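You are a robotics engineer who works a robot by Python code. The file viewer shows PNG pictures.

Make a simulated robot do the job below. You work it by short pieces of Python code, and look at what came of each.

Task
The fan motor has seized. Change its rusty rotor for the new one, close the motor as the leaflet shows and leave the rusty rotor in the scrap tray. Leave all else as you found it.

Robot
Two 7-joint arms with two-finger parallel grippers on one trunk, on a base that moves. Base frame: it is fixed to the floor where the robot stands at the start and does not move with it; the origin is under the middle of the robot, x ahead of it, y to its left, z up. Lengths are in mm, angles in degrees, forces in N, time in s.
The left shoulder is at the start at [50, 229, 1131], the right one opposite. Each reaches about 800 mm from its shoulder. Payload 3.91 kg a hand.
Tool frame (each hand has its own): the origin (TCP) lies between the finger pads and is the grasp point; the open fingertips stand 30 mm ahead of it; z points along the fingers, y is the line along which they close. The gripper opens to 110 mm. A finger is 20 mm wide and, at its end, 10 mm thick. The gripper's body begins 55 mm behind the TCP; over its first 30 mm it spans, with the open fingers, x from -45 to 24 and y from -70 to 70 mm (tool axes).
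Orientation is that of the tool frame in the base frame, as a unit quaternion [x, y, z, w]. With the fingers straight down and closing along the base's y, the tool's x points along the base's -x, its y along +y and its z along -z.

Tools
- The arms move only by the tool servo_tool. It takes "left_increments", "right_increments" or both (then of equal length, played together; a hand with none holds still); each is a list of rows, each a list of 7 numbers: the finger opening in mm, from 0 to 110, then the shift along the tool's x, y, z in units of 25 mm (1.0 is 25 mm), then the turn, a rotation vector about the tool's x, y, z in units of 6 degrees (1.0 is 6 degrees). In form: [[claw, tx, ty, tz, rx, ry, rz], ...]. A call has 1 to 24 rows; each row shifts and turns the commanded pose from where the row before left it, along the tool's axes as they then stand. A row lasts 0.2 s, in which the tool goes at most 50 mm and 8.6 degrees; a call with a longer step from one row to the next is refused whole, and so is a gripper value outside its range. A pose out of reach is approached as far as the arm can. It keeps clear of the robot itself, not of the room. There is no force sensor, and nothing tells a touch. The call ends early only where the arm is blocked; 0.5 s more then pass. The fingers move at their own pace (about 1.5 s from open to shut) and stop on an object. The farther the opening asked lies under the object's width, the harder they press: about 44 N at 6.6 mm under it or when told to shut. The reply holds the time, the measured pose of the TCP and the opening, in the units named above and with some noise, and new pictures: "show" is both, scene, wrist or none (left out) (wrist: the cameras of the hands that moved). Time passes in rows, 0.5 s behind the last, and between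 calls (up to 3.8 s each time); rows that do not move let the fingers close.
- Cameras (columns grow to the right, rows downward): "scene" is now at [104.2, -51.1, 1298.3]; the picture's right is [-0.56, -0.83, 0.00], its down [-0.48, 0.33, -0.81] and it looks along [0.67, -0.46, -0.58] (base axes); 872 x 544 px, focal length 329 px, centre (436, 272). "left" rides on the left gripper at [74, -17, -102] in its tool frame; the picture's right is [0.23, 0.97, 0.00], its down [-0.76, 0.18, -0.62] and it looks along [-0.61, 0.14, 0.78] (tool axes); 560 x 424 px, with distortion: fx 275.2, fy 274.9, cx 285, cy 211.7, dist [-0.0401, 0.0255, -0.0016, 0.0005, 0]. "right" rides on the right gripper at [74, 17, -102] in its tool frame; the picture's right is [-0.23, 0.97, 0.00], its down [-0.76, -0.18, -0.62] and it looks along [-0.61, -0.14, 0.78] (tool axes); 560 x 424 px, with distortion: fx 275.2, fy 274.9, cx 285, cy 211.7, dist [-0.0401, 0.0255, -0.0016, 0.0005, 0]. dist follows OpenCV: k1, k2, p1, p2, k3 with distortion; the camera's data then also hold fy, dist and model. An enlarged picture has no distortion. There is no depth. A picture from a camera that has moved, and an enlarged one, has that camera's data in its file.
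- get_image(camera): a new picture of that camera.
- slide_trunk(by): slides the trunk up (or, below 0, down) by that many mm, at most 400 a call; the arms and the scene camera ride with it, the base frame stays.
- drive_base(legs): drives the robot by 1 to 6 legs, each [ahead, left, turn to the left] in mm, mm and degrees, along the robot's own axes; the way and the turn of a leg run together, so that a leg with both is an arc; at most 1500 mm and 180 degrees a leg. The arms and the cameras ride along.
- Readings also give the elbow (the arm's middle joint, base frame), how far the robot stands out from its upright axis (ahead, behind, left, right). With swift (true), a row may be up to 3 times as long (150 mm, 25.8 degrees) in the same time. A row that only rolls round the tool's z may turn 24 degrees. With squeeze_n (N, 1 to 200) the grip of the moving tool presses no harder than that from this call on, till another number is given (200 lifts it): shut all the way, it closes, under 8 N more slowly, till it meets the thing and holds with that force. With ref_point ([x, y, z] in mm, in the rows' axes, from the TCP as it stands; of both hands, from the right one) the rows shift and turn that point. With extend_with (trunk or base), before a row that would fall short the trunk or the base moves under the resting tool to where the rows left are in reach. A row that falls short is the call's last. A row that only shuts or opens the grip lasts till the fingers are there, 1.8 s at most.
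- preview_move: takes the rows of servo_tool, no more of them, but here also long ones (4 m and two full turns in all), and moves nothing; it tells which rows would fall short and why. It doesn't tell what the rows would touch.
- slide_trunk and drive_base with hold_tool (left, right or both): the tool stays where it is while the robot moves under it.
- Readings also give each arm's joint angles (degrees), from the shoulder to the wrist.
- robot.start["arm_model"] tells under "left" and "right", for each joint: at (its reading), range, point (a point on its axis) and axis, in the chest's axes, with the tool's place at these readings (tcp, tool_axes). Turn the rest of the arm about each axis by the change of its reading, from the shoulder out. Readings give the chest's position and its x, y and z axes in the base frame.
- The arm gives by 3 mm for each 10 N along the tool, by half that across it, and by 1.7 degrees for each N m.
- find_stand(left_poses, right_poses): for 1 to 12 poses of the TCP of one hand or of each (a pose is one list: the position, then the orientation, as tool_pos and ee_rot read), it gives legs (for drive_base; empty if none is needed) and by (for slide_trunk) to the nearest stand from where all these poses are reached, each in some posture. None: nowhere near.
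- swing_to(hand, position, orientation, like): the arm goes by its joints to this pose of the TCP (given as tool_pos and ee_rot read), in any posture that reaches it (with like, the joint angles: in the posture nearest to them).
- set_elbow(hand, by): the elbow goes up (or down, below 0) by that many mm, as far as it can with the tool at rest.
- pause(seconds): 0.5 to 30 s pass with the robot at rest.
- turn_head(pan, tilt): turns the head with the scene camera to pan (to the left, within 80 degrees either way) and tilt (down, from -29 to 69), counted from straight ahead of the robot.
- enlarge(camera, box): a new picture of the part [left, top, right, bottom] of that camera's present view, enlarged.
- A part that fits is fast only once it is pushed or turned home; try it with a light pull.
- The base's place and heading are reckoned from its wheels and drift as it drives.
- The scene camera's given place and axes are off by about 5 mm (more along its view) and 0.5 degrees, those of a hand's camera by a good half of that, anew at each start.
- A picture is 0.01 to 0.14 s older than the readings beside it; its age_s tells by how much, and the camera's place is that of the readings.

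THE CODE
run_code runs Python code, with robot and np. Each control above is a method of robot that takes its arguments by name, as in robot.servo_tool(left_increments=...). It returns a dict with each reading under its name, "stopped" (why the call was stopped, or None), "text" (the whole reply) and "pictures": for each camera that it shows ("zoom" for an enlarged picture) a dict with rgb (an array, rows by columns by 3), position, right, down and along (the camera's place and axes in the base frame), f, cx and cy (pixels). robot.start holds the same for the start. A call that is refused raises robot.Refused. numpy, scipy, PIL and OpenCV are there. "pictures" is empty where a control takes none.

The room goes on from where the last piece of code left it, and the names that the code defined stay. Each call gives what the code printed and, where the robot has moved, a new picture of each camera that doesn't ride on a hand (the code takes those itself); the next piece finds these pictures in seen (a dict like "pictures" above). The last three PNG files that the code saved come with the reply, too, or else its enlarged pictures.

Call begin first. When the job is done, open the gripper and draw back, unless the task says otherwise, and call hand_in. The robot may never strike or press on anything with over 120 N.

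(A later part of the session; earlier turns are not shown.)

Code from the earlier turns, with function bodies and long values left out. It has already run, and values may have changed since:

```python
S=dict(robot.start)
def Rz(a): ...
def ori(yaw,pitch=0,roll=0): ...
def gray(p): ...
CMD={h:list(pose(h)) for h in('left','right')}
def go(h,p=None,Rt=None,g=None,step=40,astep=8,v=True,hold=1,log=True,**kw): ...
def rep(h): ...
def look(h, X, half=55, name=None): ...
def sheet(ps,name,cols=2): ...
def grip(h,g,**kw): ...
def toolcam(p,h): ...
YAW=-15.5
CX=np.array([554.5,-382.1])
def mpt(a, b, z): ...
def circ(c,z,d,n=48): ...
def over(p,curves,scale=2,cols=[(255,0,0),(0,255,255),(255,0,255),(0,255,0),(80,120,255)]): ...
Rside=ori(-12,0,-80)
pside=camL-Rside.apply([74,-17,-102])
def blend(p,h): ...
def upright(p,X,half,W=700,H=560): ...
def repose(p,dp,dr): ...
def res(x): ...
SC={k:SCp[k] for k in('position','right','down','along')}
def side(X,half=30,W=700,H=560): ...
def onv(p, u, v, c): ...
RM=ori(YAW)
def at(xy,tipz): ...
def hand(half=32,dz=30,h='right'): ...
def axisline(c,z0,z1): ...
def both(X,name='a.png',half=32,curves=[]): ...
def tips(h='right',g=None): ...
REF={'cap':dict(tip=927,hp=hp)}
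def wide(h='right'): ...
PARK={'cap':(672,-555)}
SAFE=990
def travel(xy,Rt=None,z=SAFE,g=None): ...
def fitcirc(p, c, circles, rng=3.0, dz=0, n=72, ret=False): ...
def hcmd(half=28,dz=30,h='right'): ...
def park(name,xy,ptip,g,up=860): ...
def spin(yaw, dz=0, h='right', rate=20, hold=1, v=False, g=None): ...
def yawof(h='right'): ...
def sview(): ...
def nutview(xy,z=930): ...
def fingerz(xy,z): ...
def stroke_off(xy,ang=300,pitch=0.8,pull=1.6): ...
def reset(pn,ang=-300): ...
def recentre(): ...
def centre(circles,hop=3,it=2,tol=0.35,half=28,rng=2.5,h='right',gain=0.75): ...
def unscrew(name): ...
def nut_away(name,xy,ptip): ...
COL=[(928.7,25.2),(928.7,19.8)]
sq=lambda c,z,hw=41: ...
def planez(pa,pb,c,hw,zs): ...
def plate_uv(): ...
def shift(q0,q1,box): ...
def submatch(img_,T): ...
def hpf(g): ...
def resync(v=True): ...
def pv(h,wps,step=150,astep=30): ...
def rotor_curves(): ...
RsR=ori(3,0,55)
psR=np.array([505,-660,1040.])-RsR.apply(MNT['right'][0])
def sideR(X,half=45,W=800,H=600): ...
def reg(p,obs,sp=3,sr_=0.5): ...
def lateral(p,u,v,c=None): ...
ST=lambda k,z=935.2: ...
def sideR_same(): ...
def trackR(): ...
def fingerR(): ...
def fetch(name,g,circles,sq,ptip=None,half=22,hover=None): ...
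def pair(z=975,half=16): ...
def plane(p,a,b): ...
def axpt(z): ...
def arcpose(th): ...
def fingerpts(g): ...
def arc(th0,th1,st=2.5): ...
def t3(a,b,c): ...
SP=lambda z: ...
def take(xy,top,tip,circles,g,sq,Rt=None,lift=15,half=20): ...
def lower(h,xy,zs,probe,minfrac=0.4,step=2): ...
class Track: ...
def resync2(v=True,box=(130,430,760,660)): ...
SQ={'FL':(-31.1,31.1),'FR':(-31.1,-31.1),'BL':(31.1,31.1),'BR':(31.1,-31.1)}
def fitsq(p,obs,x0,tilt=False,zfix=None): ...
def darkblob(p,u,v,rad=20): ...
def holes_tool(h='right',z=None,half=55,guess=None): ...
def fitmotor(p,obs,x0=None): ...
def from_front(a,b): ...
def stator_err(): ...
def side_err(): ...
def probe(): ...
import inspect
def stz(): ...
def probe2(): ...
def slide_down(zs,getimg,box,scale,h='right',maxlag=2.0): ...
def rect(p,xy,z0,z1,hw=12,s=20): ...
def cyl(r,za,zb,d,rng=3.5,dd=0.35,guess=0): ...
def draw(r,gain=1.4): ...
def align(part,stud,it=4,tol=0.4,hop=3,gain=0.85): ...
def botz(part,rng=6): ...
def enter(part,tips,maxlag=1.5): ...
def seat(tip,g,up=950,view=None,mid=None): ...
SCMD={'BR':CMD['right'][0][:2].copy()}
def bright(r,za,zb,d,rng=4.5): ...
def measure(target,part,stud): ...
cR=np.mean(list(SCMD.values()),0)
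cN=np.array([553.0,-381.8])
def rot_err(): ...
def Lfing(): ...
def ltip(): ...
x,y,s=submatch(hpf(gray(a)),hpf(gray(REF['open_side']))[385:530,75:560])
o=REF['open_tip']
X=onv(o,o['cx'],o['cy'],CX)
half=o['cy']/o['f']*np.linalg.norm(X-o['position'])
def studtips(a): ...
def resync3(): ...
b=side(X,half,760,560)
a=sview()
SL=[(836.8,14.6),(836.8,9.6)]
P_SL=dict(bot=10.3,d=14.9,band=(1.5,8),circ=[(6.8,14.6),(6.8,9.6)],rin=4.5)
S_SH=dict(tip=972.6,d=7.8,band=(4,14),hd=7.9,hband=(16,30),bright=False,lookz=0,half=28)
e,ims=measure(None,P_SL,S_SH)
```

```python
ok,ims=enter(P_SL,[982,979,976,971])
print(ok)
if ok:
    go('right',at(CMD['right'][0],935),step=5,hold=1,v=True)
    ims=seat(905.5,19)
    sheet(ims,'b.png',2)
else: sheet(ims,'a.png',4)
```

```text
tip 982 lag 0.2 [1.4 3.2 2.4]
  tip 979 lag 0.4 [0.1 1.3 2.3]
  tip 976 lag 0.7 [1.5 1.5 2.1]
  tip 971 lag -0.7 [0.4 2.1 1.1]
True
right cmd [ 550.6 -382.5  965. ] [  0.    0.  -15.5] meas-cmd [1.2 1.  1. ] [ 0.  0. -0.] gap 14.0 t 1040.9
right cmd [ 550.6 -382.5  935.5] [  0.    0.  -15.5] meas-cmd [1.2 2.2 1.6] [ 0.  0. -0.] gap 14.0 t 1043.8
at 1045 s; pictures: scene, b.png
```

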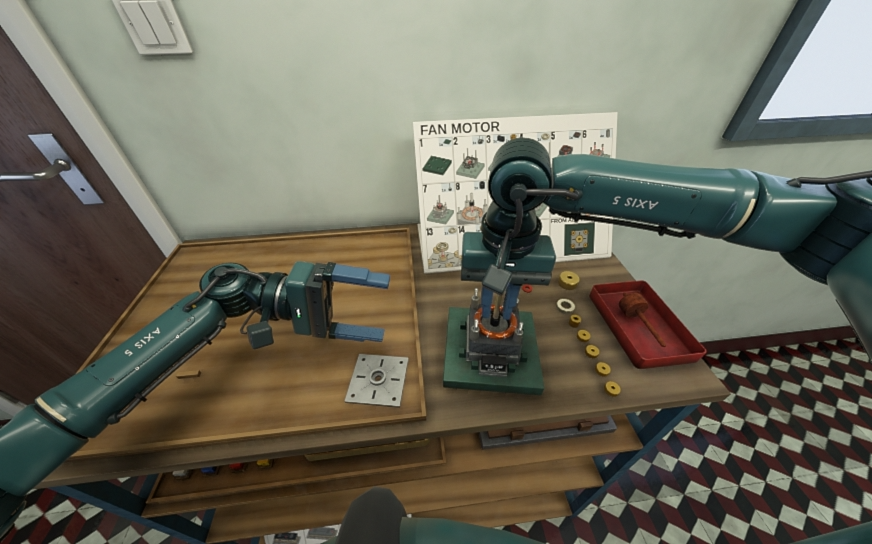

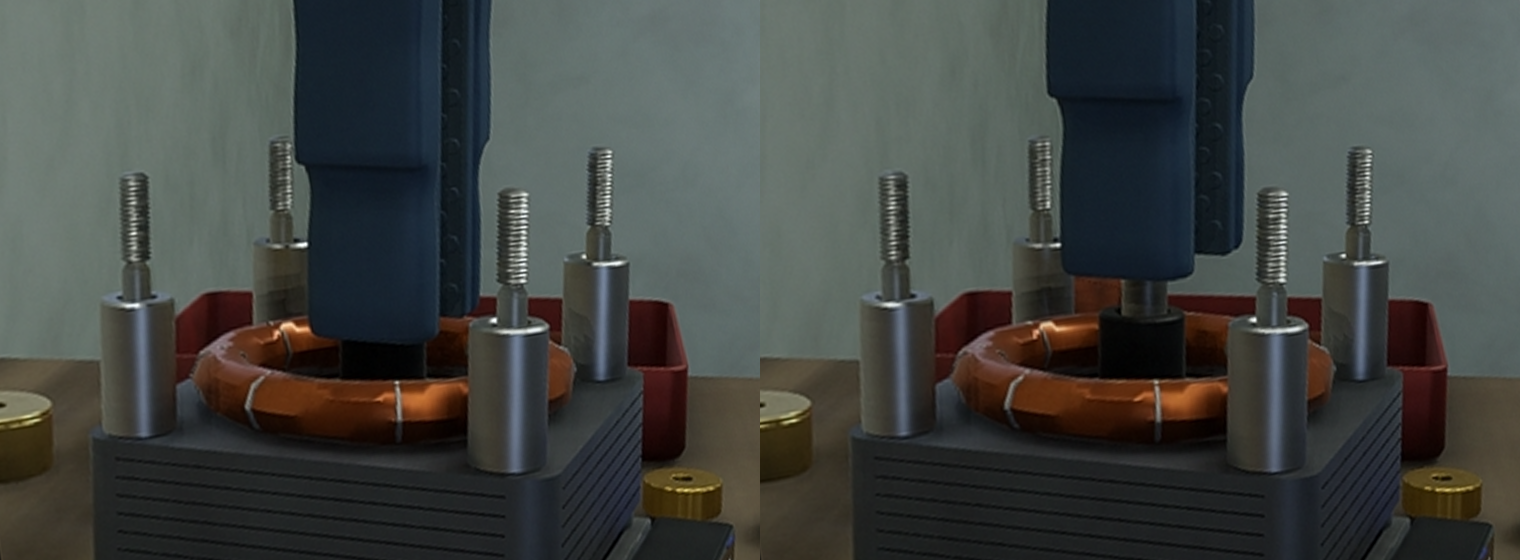

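```python
go('right',at(CMD['right'][0],SAFE),step=12,hold=1,v=False)
a=sview()
WA=[(824.8,19.6),(824.8,9.6)]
xy=np.array(PARK['washer'])
travel(xy,g=32)
go('right',at(xy,850),RM,step=30,hold=0,v=False)
go('right',at(xy,828),RM,step=8,hold=2,v=False)
centre(WA,half=22,it=1,tol=0.6,rng=4.5)
go('right',at(CMD['right'][0],820),RM,step=3,hold=2,v=True)
c,hp=centre(WA,half=18,it=2,tol=0.5)
sheet([a,over(hp,[circ(c,*k) for k in WA],1.3)],'a.png')
```

```text
off [-1.8   0.66] sc 8.0;  off [0.66 0.72] sc 8.0;
right cmd [ 679.4 -502.3  850. ] [  0.    0.  -15.5] meas-cmd [1.2 2.4 2.2] [-0.  -0.1 -0. ] gap 31.9 t 1053.5
  off [-0.1   0.44] sc 7.3;
at 1054 s; pictures: scene, a.png
```

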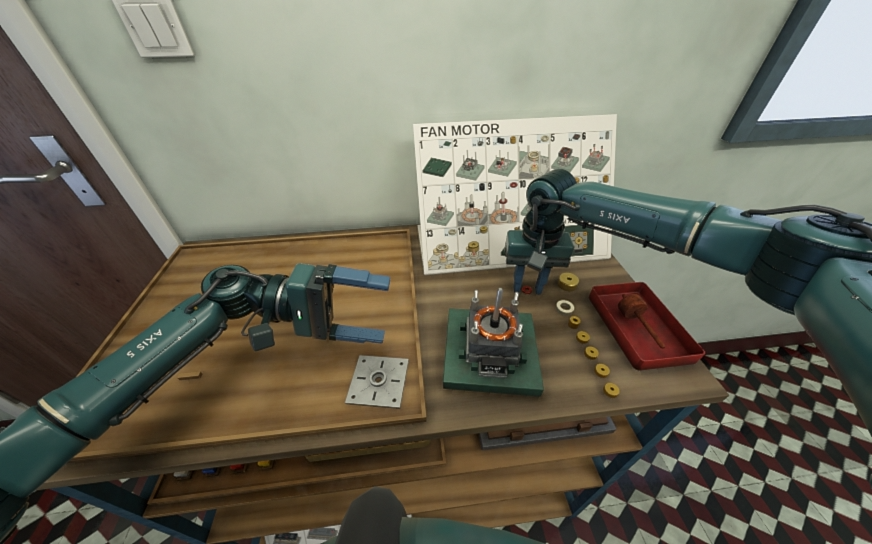

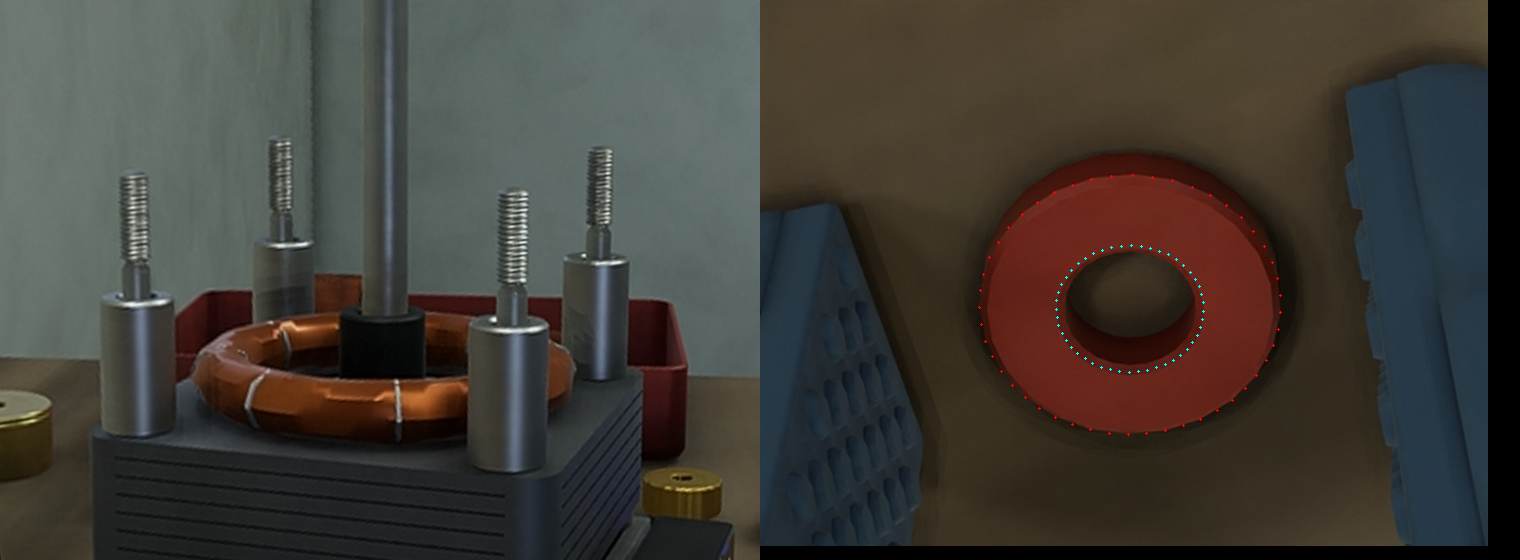

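```python
go('right',at(CMD['right'][0],819.2),step=2,hold=1,v=False)
grip('right',0,squeeze_n=12);rep('right')
go('right',at(CMD['right'][0],835),step=4,hold=1,v=False)
h1=hcmd(20)
assert 18<S['right_finger_gap']<21
travel(cR,z=995);go('right',at(cR,980),step=4,hold=2)
s_=side([*CX,978],18,700,560);hp=look('right',[*cR,972],26)
sheet([h1,s_,hp],'a.png',2)
```

```text
right cmd [ 679.4 -502.3  849.2] [  0.    0.  -15.5] meas-cmd [0.9 1.7 1.5] [-0.  -0.1 -0. ] gap 19.1 t 1055.4
right cmd [ 550.6 -382.5 1010. ] [  0.    0.  -15.5] meas-cmd [1.8 1.5 1. ] [-0.  -0.1 -0. ] gap 19.1 t 1061.8
at 1062 s; pictures: scene, a.png
```

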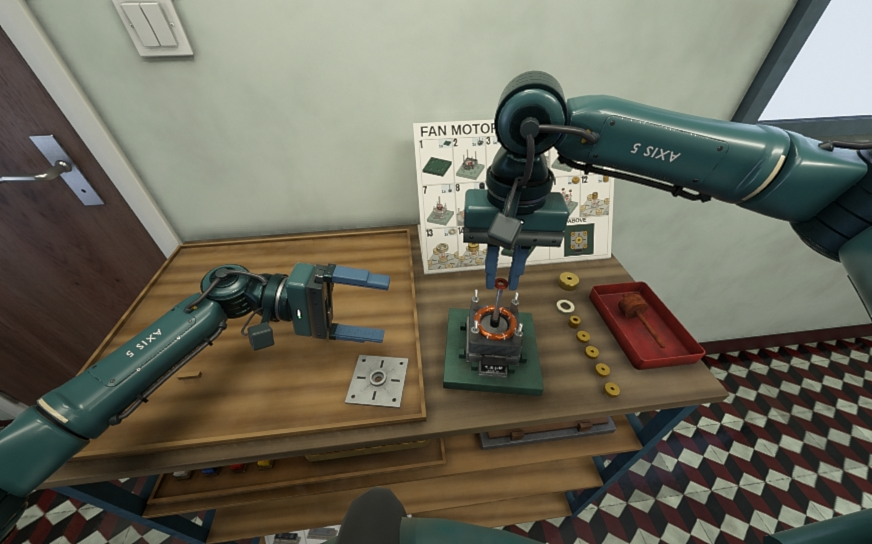

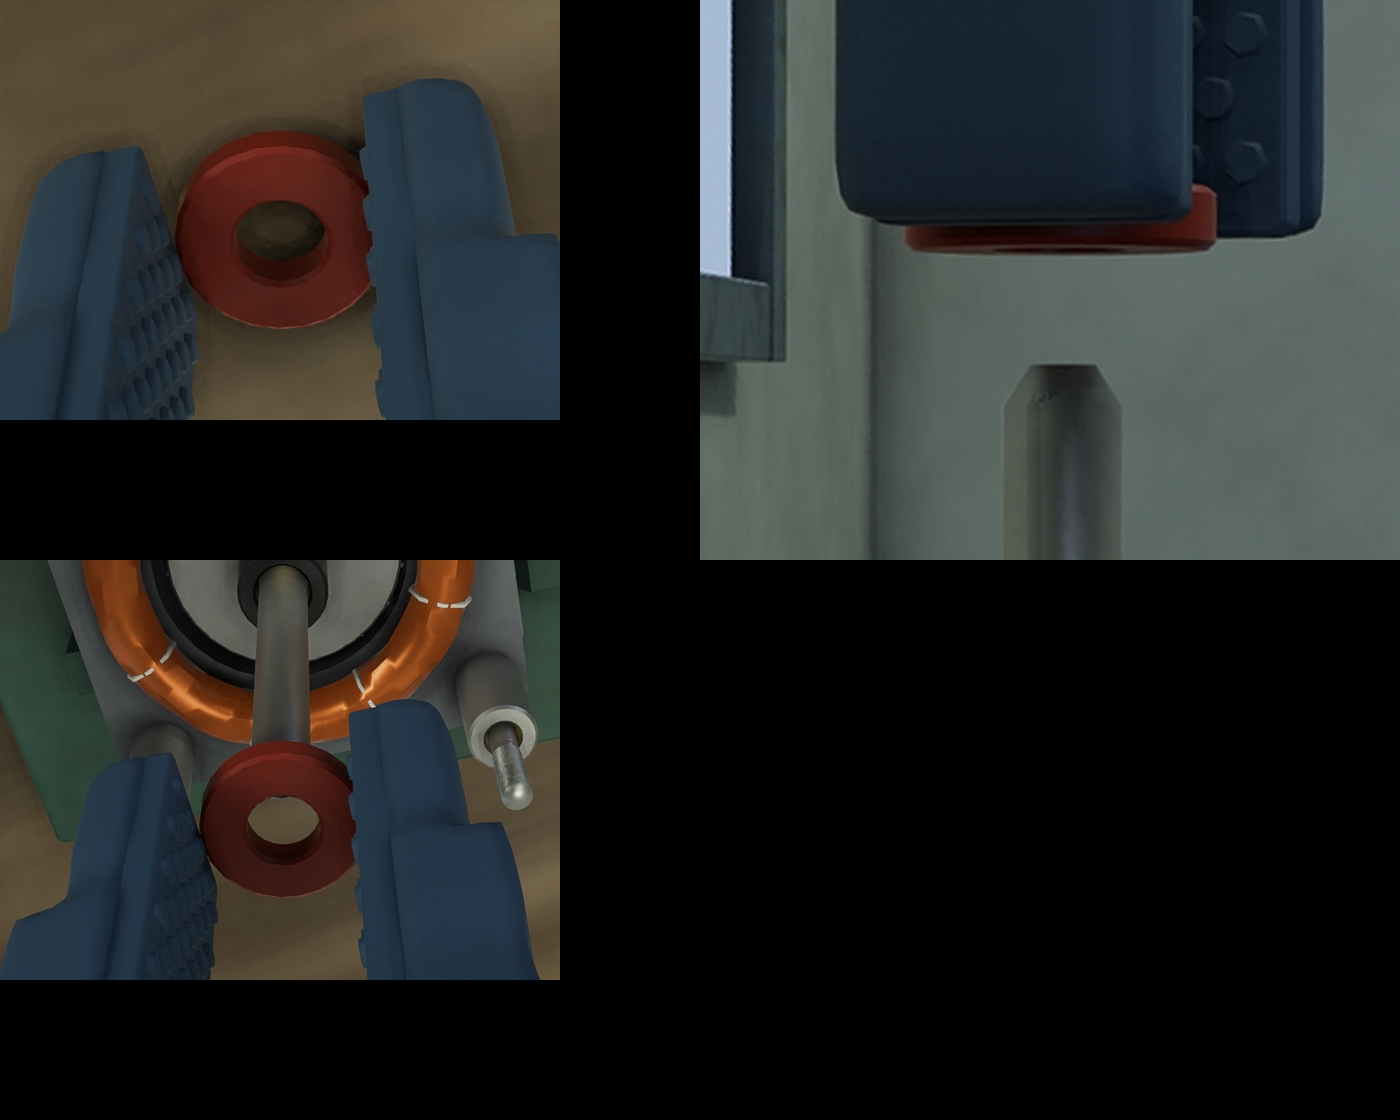

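```python
ims=[]
for z in (973,969,962):
    go('right',at(cR,z),step=2,hold=1,v=False);ims.append(side([*CX,z],14,500,400))
rep('right');ims.append(hcmd(20))
sheet(ims,'a.png',2)
```

```text
right cmd [ 550.6 -382.5  992. ] [  0.    0.  -15.5] meas-cmd [2.5 1.6 0.1] [-0.  -0.1 -0. ] gap 19.1 t 1065.0
at 1065 s; pictures: scene, a.png
```

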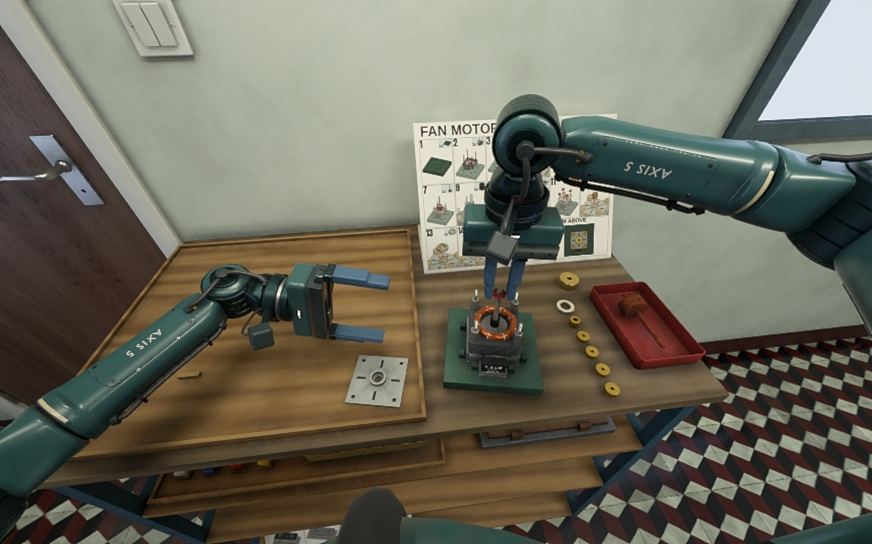

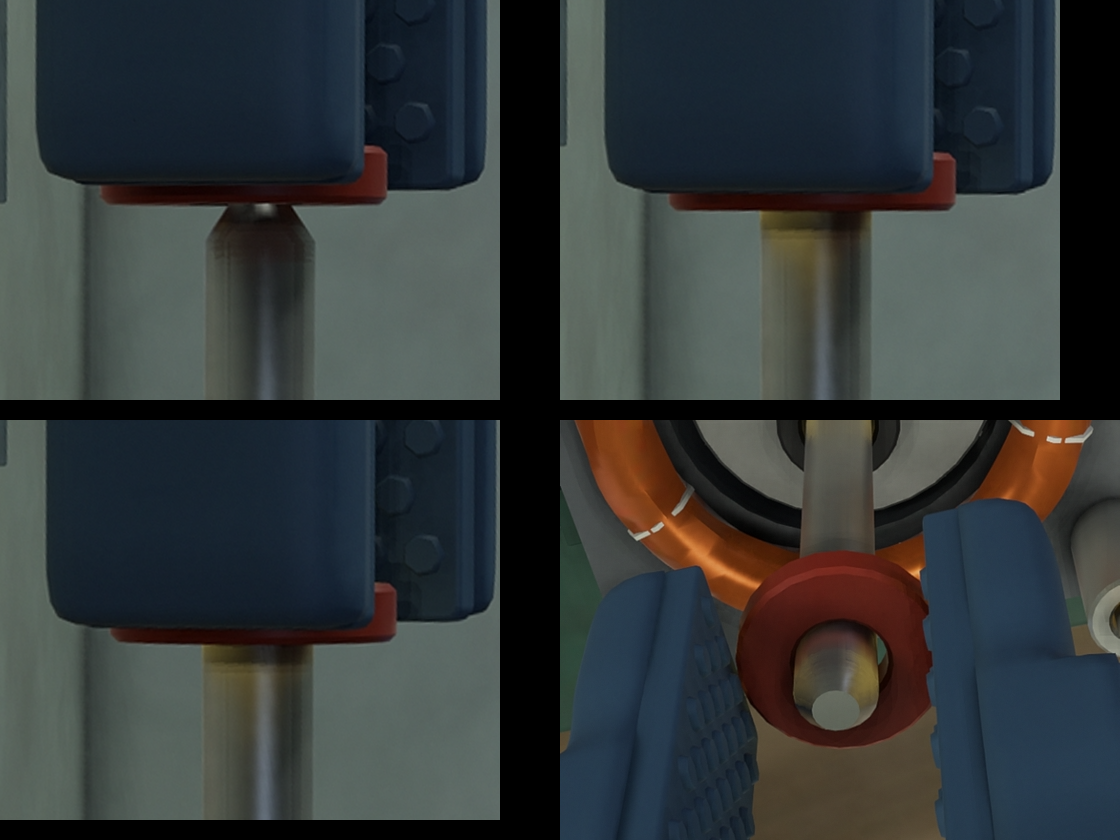

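```python
go('right',at(cR+[0,-0.3],935),step=5,hold=1,v=True)
ims=seat(910.3,25)
sheet(ims,'b.png',2)
```

```text
right cmd [ 550.6 -382.8  965. ] [  0.    0.  -15.5] meas-cmd [ 0.2  4.  -0.1] [-0.  -0.1 -0. ] gap 19.1 t 1066.6
right cmd [ 550.6 -382.8  940.3] [  0.    0.  -15.5] meas-cmd [2.2 2.4 0.2] [-0.  -0.1 -0. ] gap 19.1 t 1068.8
at 1070 s; pictures: scene, b.png
```

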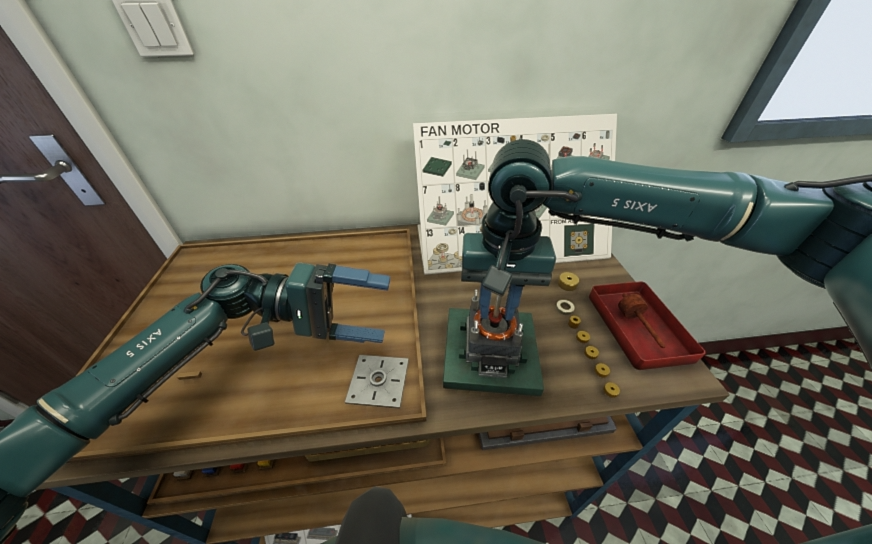

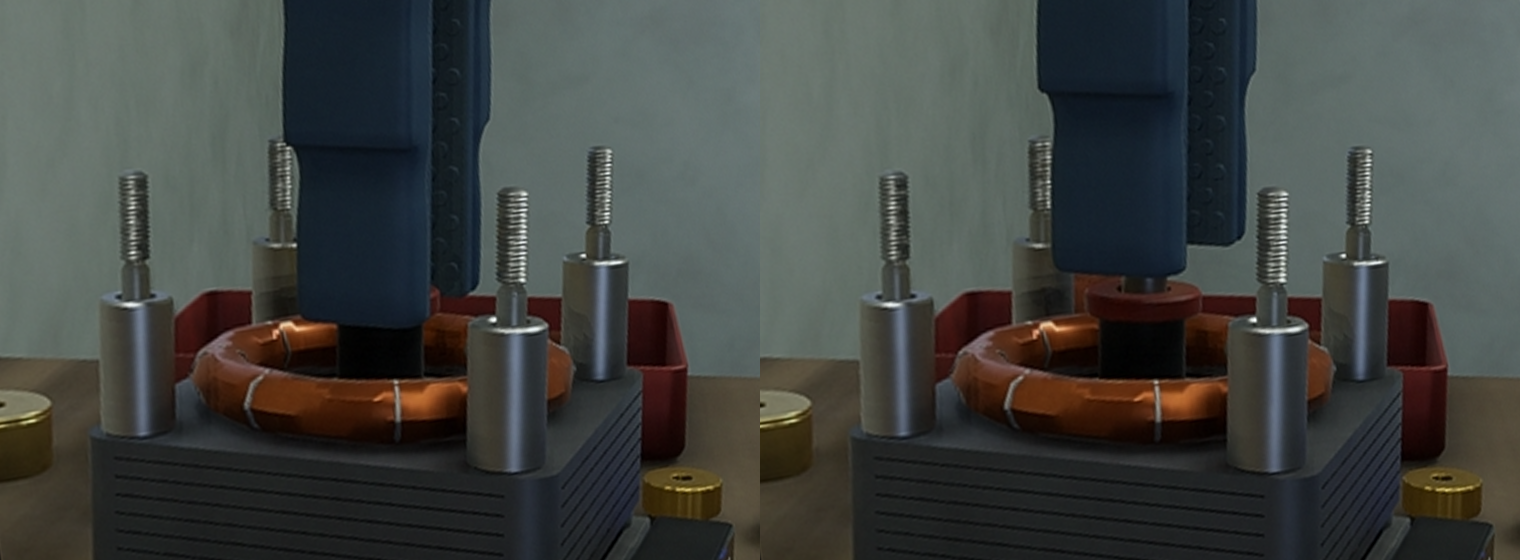

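```python
go('right',at(CMD['right'][0],SAFE+5),step=12,hold=1,v=False)
a=sview();REF['washer_side']=a
go('left',pside+[-20,30,90],Rside,v=False,hold=0)
go('left',[520,60,1080],ori(0),v=True,hold=0)
xy=np.array(PARK['plate'],float)
travel(xy,z=SAFE+5,g=38)
go('right',at(xy,880),step=25,hold=2)
hp=look('right',[*xy,833],62)
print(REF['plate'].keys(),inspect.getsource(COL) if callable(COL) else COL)
sheet([a,REF['open_side'],hp],'a.png',2)
```

```text
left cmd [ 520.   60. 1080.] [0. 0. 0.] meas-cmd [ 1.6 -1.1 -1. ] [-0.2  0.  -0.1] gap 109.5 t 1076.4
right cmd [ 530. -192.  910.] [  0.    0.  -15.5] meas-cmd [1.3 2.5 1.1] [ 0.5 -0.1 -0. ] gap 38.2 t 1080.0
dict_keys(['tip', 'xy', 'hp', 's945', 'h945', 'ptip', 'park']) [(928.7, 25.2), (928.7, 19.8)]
at 1080 s; pictures: scene, a.png
```

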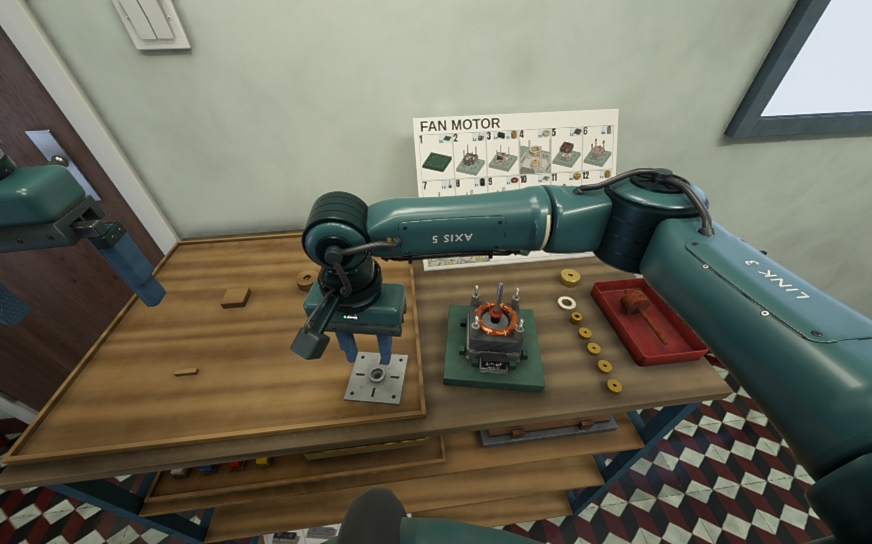

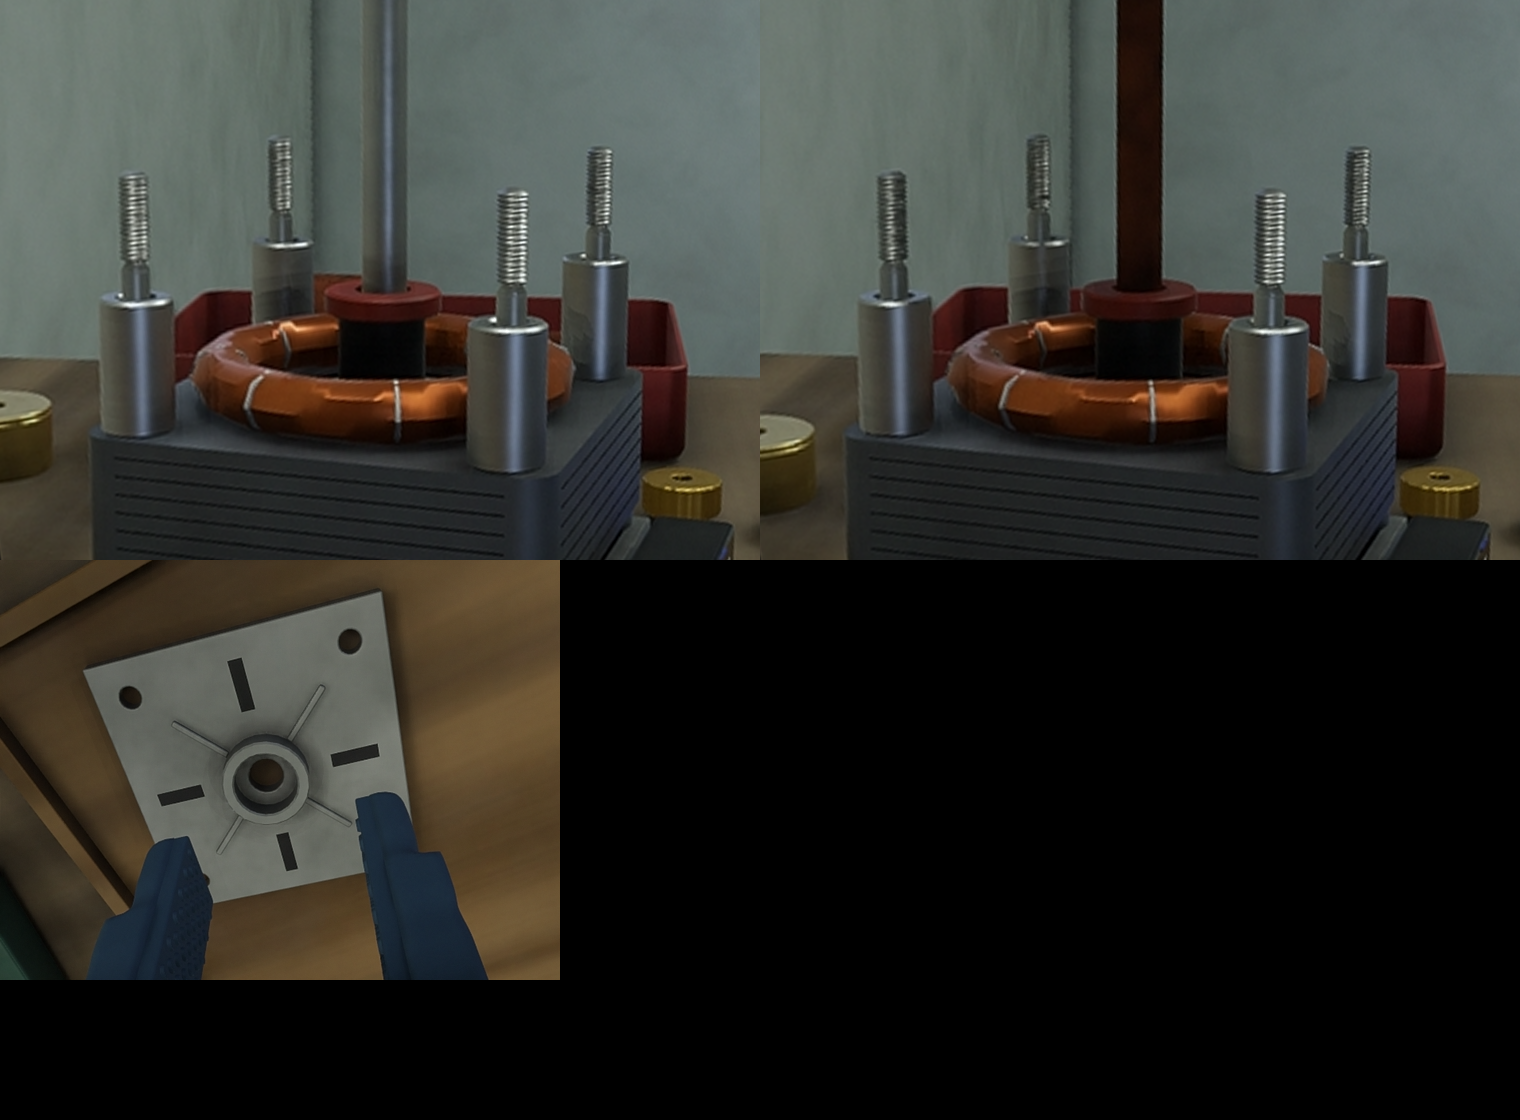

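```python
print({k:S[k] for k in S if 'elbow' in k})
CO=[(840.4,25.2),(840.4,19.8)]
go('right',at(xy,844),step=8,hold=2,v=False)
centre(CO,half=26,it=1,tol=0.6,rng=5)
go('right',at(CMD['right'][0],832.6),step=3,hold=2,v=True)
c,hp=centre(CO,half=22,it=2,tol=0.5)
print({k:S[k] for k in S if 'elbow' in k})
sheet([over(hp,[circ(c,*k) for k in CO],1.3),REF['plate']['park'],hcmd(50)],'a.png',3)
```

```text
{'left_elbow': [343.0, 269.8, 1152.5], 'right_elbow': [482.0, -488.2, 1104.2]}
  off [-3.32 -3.32] sc 7.4;  off [-0.56 -0.56] sc 7.4;
right cmd [ 527.5 -194.5  862.6] [  0.    0.  -15.5] meas-cmd [1.7 1.8 1.8] [ 0.4 -0.2 -0. ] gap 38.2 t 1084.2
  off [-0.88 -0.52] sc 7.2;  off [-1.54  0.02] sc 7.2;  off [-0.34  0.26] sc 6.9;
{'left_elbow': [343.0, 269.8, 1152.5], 'right_elbow': [480.0, -491.1, 1079.7]}
at 1087 s; pictures: scene
```

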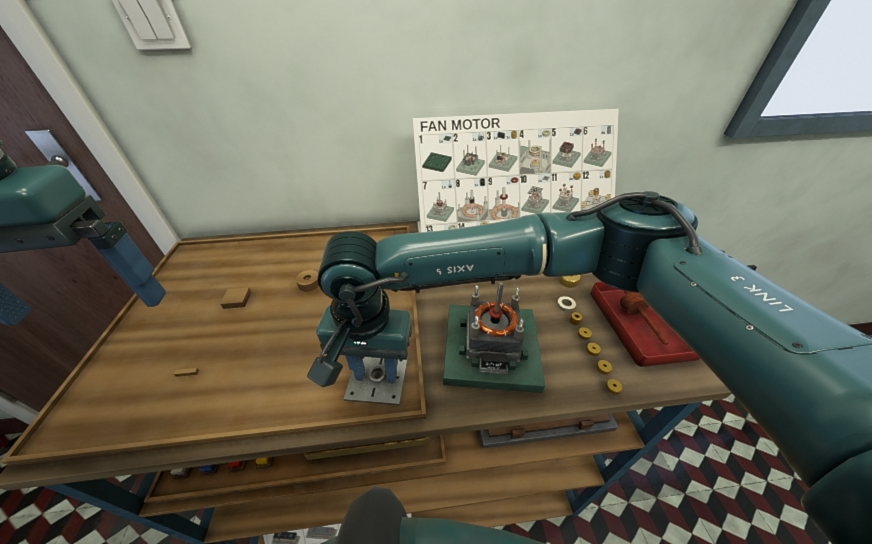

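```python
sheet([over(hp,[circ(c,*k) for k in CO],1),REF['plate']['park'],hcmd(50)],'a.png',3)
```

```text
at 1087 s; pictures: a.png
```

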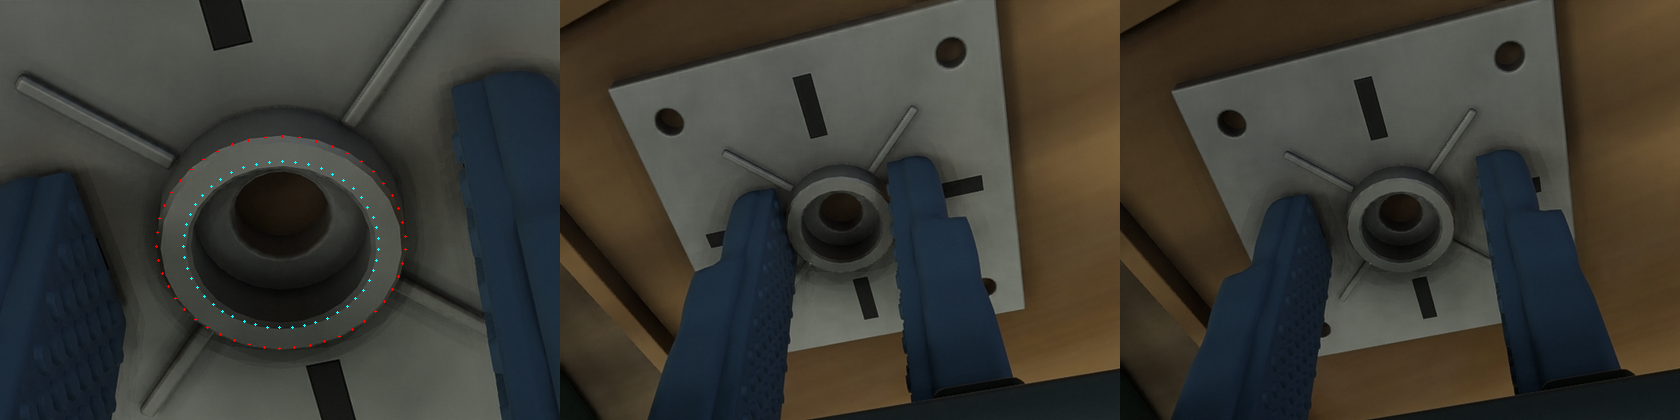

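```python
grip('right',0,squeeze_n=35);rep('right')
go('right',at(CMD['right'][0],850),step=4,hold=1,v=False)
h1=hcmd(50)
assert 23<S['right_finger_gap']<27
travel(cR,z=1000)
go('left',[520,0,1080],ori(-5,0,-20),v=False,hold=0)
go('left',pside+[-20,30,90],Rside,v=False,hold=0)
go('left',pside,Rside,step=20,hold=3)
resync3()
go('right',at(cR,985),step=4,hold=2)
s_=side([*CX,955],48,900,640)
sheet([h1,hcmd(50),s_],'a.png',2)
```

```text
right cmd [ 525.7 -194.9  862.6] [  0.    0.  -15.5] meas-cmd [2.2 2.2 3.4] [ 0.4 -0.2 -0. ] gap 25.1 t 1087.8
left cmd [ 587.1 -190.8  933.5] [-80.   0. -12.] meas-cmd [1.7 1.1 1.1] [ 0.2 -0.   0.2] gap 109.5 t 1097.6
k 0.0 d [3.09 0.73] [0.6  0.77 0.54 0.91]
k -0.0052 d [0.15 0.37] [0.91 0.71 0.9  0.86]
right cmd [ 550.6 -382.5 1015. ] [  0.    0.  -15.5] meas-cmd [1.4 1.3 2.6] [ 0.4 -0.2 -0. ] gap 25.0 t 1098.9
at 1099 s; pictures: scene, a.png
```

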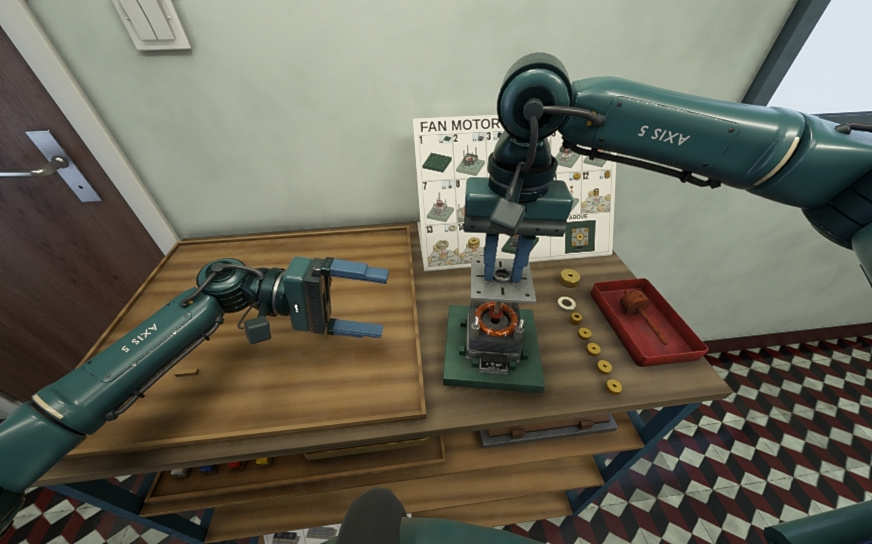

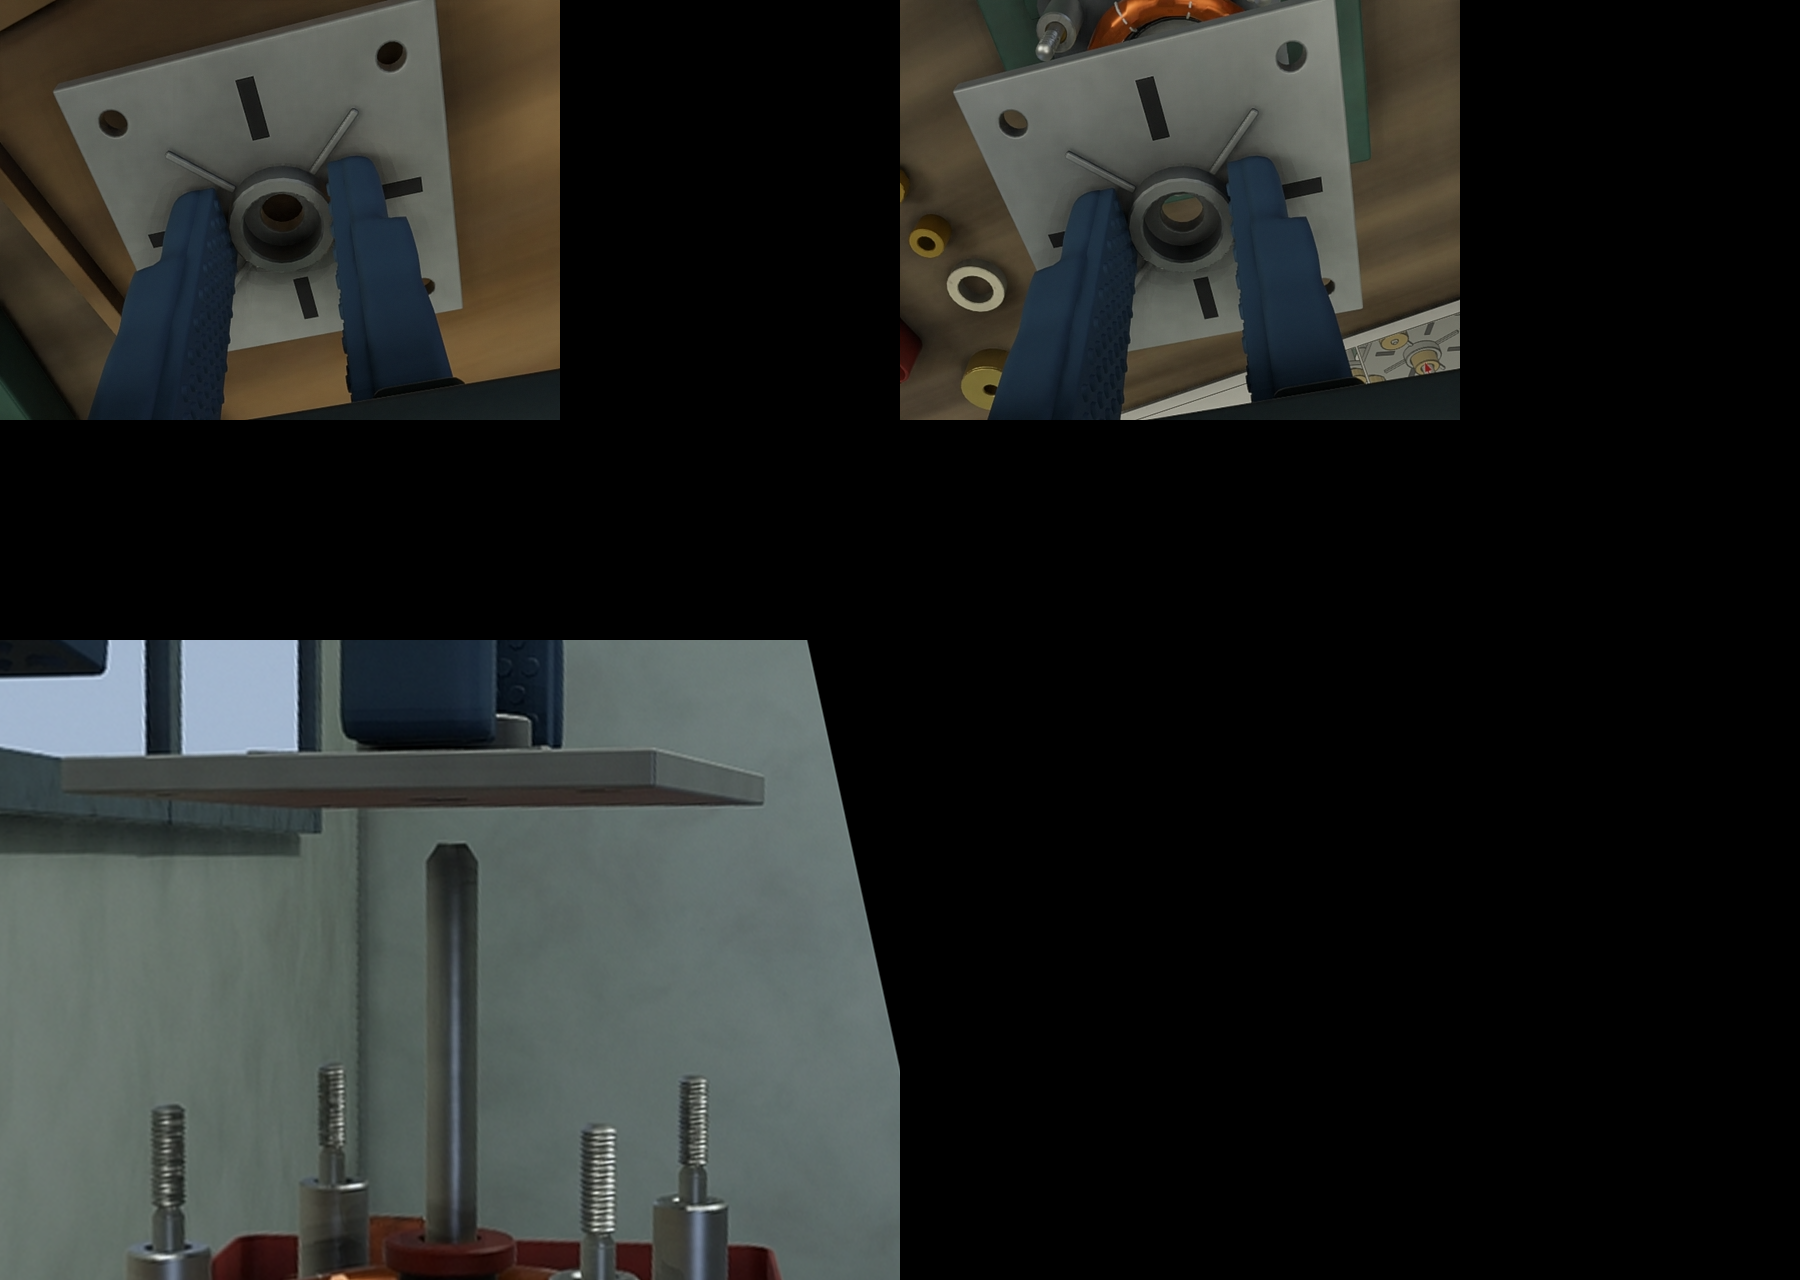

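```python
def plate_err(show=True):
    p=CMD['right'][0];tip=p[2]-30;xy=p[:2]
    hp=look('right',mpt(-33,0,(tip+925)/2),52)
    zt=tip-0.6
    H={k:fitcirc(hp,xy+Rz(YAW).apply([*SQ[k],0])[:2],[(zt,6.7)],rng=2.5) for k in('FL','FR')}
    m=from_front(H['FL'],H['FR']);print('plate',np.round(m,2))
    return hp,H,m,zt
hp,H,m,zt=plate_err()
Sp={k:fitcirc(hp,SCMD[k],[(917,11.4)],rng=2.5) for k in('FL','FR')};print('spacers',np.round(from_front(Sp['FL'],Sp['FR']),2))
print('studs cmd',np.round(from_front(SCMD['FL'],SCMD['FR']),2),np.round(from_front(SCMD['BL'],SCMD['BR']),2))
im=over(hp,[circ(H[k],zt,6.7) for k in H]+[circ(Sp[k],917,11.4) for k in Sp]+[circ(H[k],936,5) for k in H],2)
sheet([im,REF['plate']['s945']],'a.png')
```

```text
plate [ 551.65 -382.59   61.28  -15.33]
spacers [ 551.75 -383.83   61.05  -15.44]
studs cmd [ 550.62 -382.48   62.05  -15.65] [ 610.57 -399.07   62.14  -15.16]
at 1099 s; pictures: none, as the robot has not moved
```

```python
cP=cR+[-1.1,-0.3]
go('right',at(cP,980),step=3,hold=2)
s_=side([*CX,972],14,800,400);hq=hcmd(22,36)
hp,H,m,zt=plate_err()
Sp={k:fitcirc(hp,SCMD[k],[(917,11.4)],rng=2.5) for k in('FL','FR')};print('spacers',np.round(from_front(Sp['FL'],Sp['FR']),2))
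im=over(hp,[circ(H[k],zt,6.7) for k in H]+[circ(Sp[k],917,11.4) for k in Sp]+[circ(H[k],936,5) for k in H],1.6)
sheet([s_,hq,im],'a.png')
```

```text
right cmd [ 549.5 -382.8 1010. ] [  0.    0.  -15.5] meas-cmd [2.1 2.4 1.4] [ 0.4 -0.2 -0. ] gap 25.0 t 1099.8
plate [ 550.55 -382.91   61.34  -15.32]
spacers [ 552.   -384.57   61.09  -15.78]
at 1100 s; pictures: scene, a.png
```

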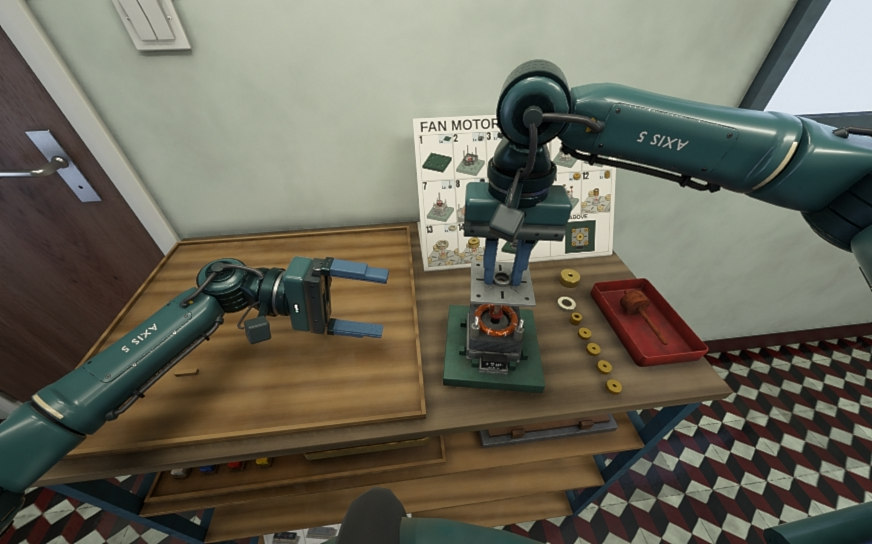

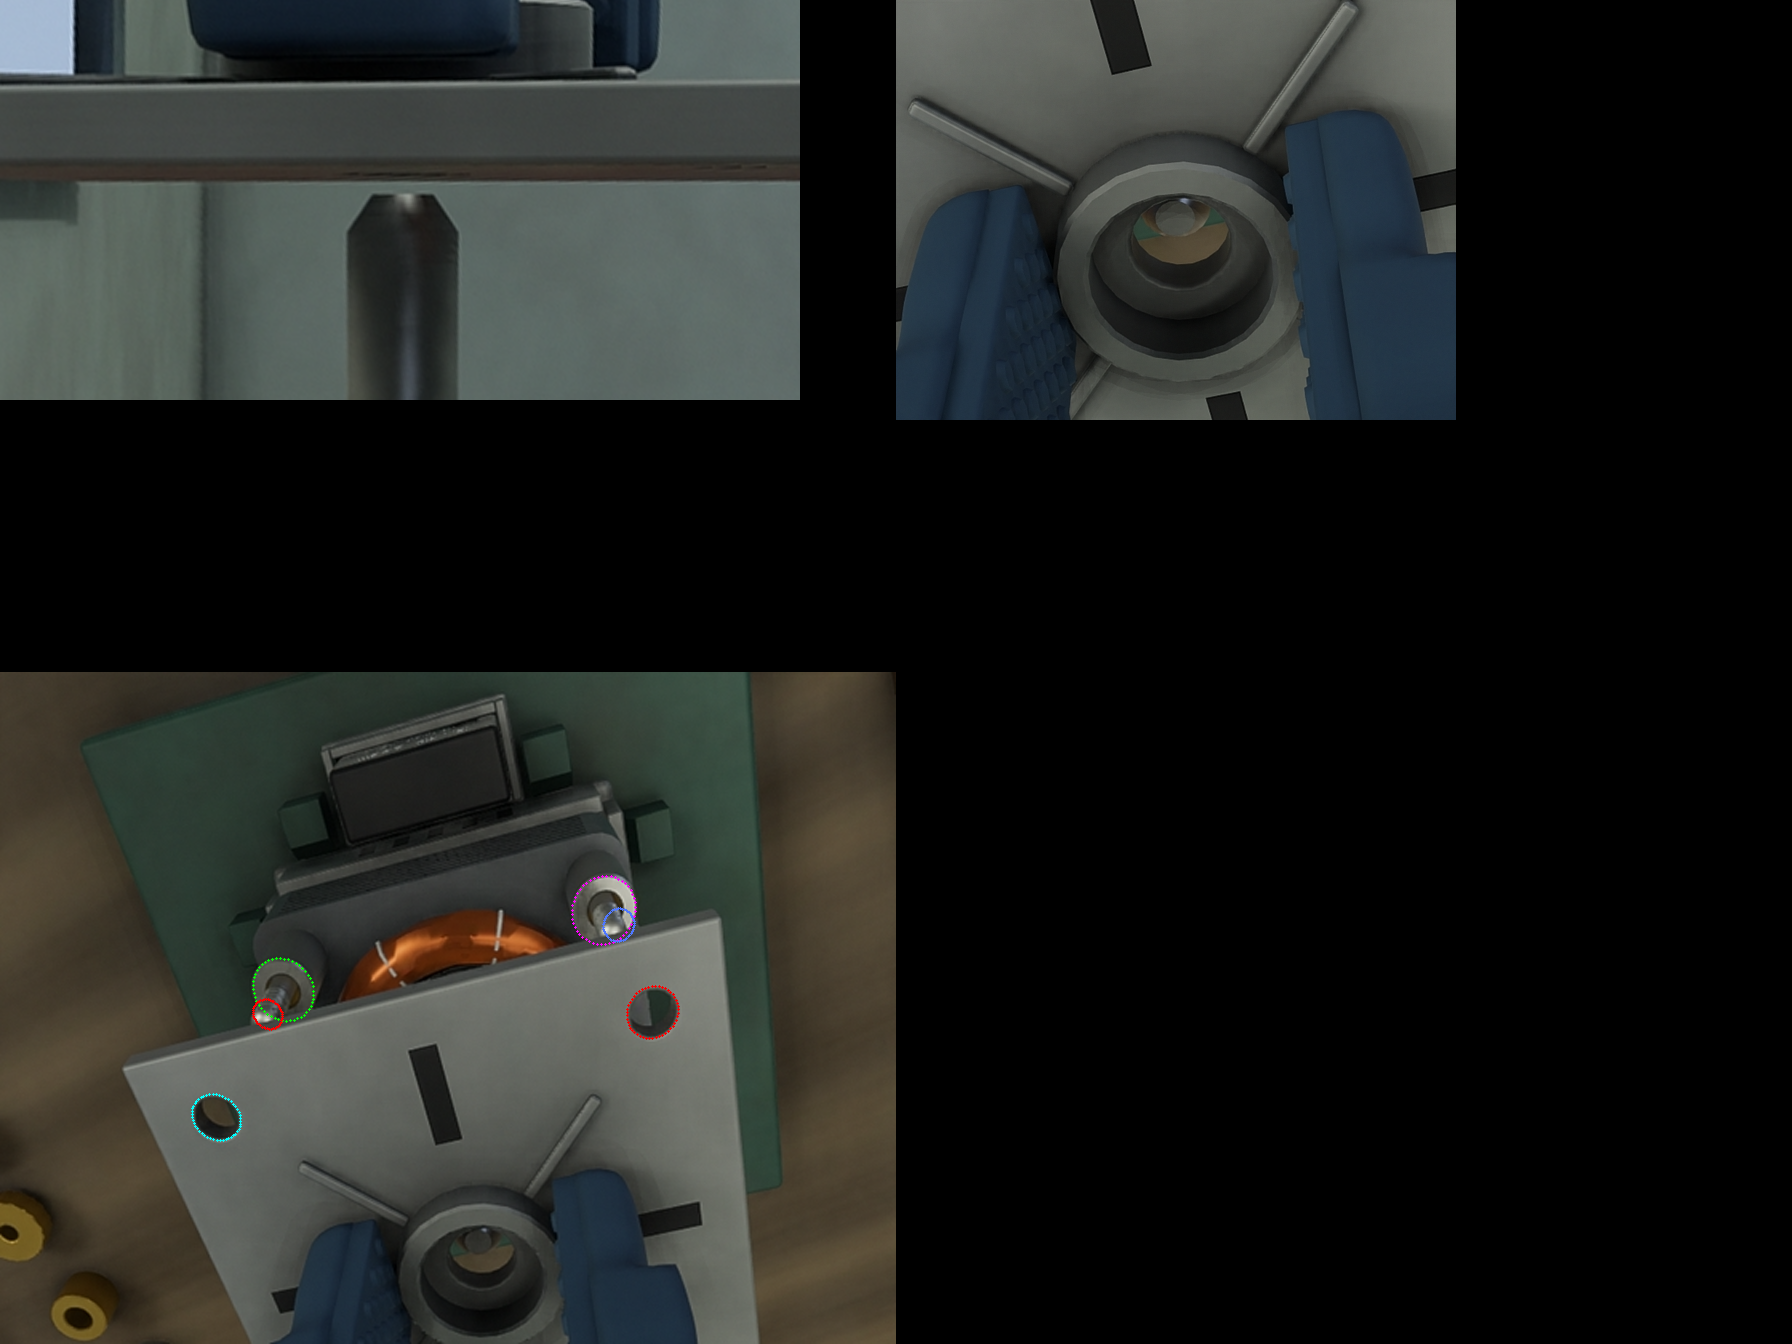

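```python
cP=cP+[0.2,-0.7]
go('right',at(cP,976),step=2,hold=1,v=False);go('right',at(cP,970),step=2,hold=1)
h1=hcmd(22,36);s1=side([*CX,965],14,560,420)
sheet([h1,s1],'b.png')
```

```text
right cmd [ 549.7 -383.5 1000. ] [  0.    0.  -15.5] meas-cmd [1.1 1.3 1.7] [ 0.4 -0.2 -0. ] gap 25.0 t 1101.8
at 1102 s; pictures: scene, b.png
```

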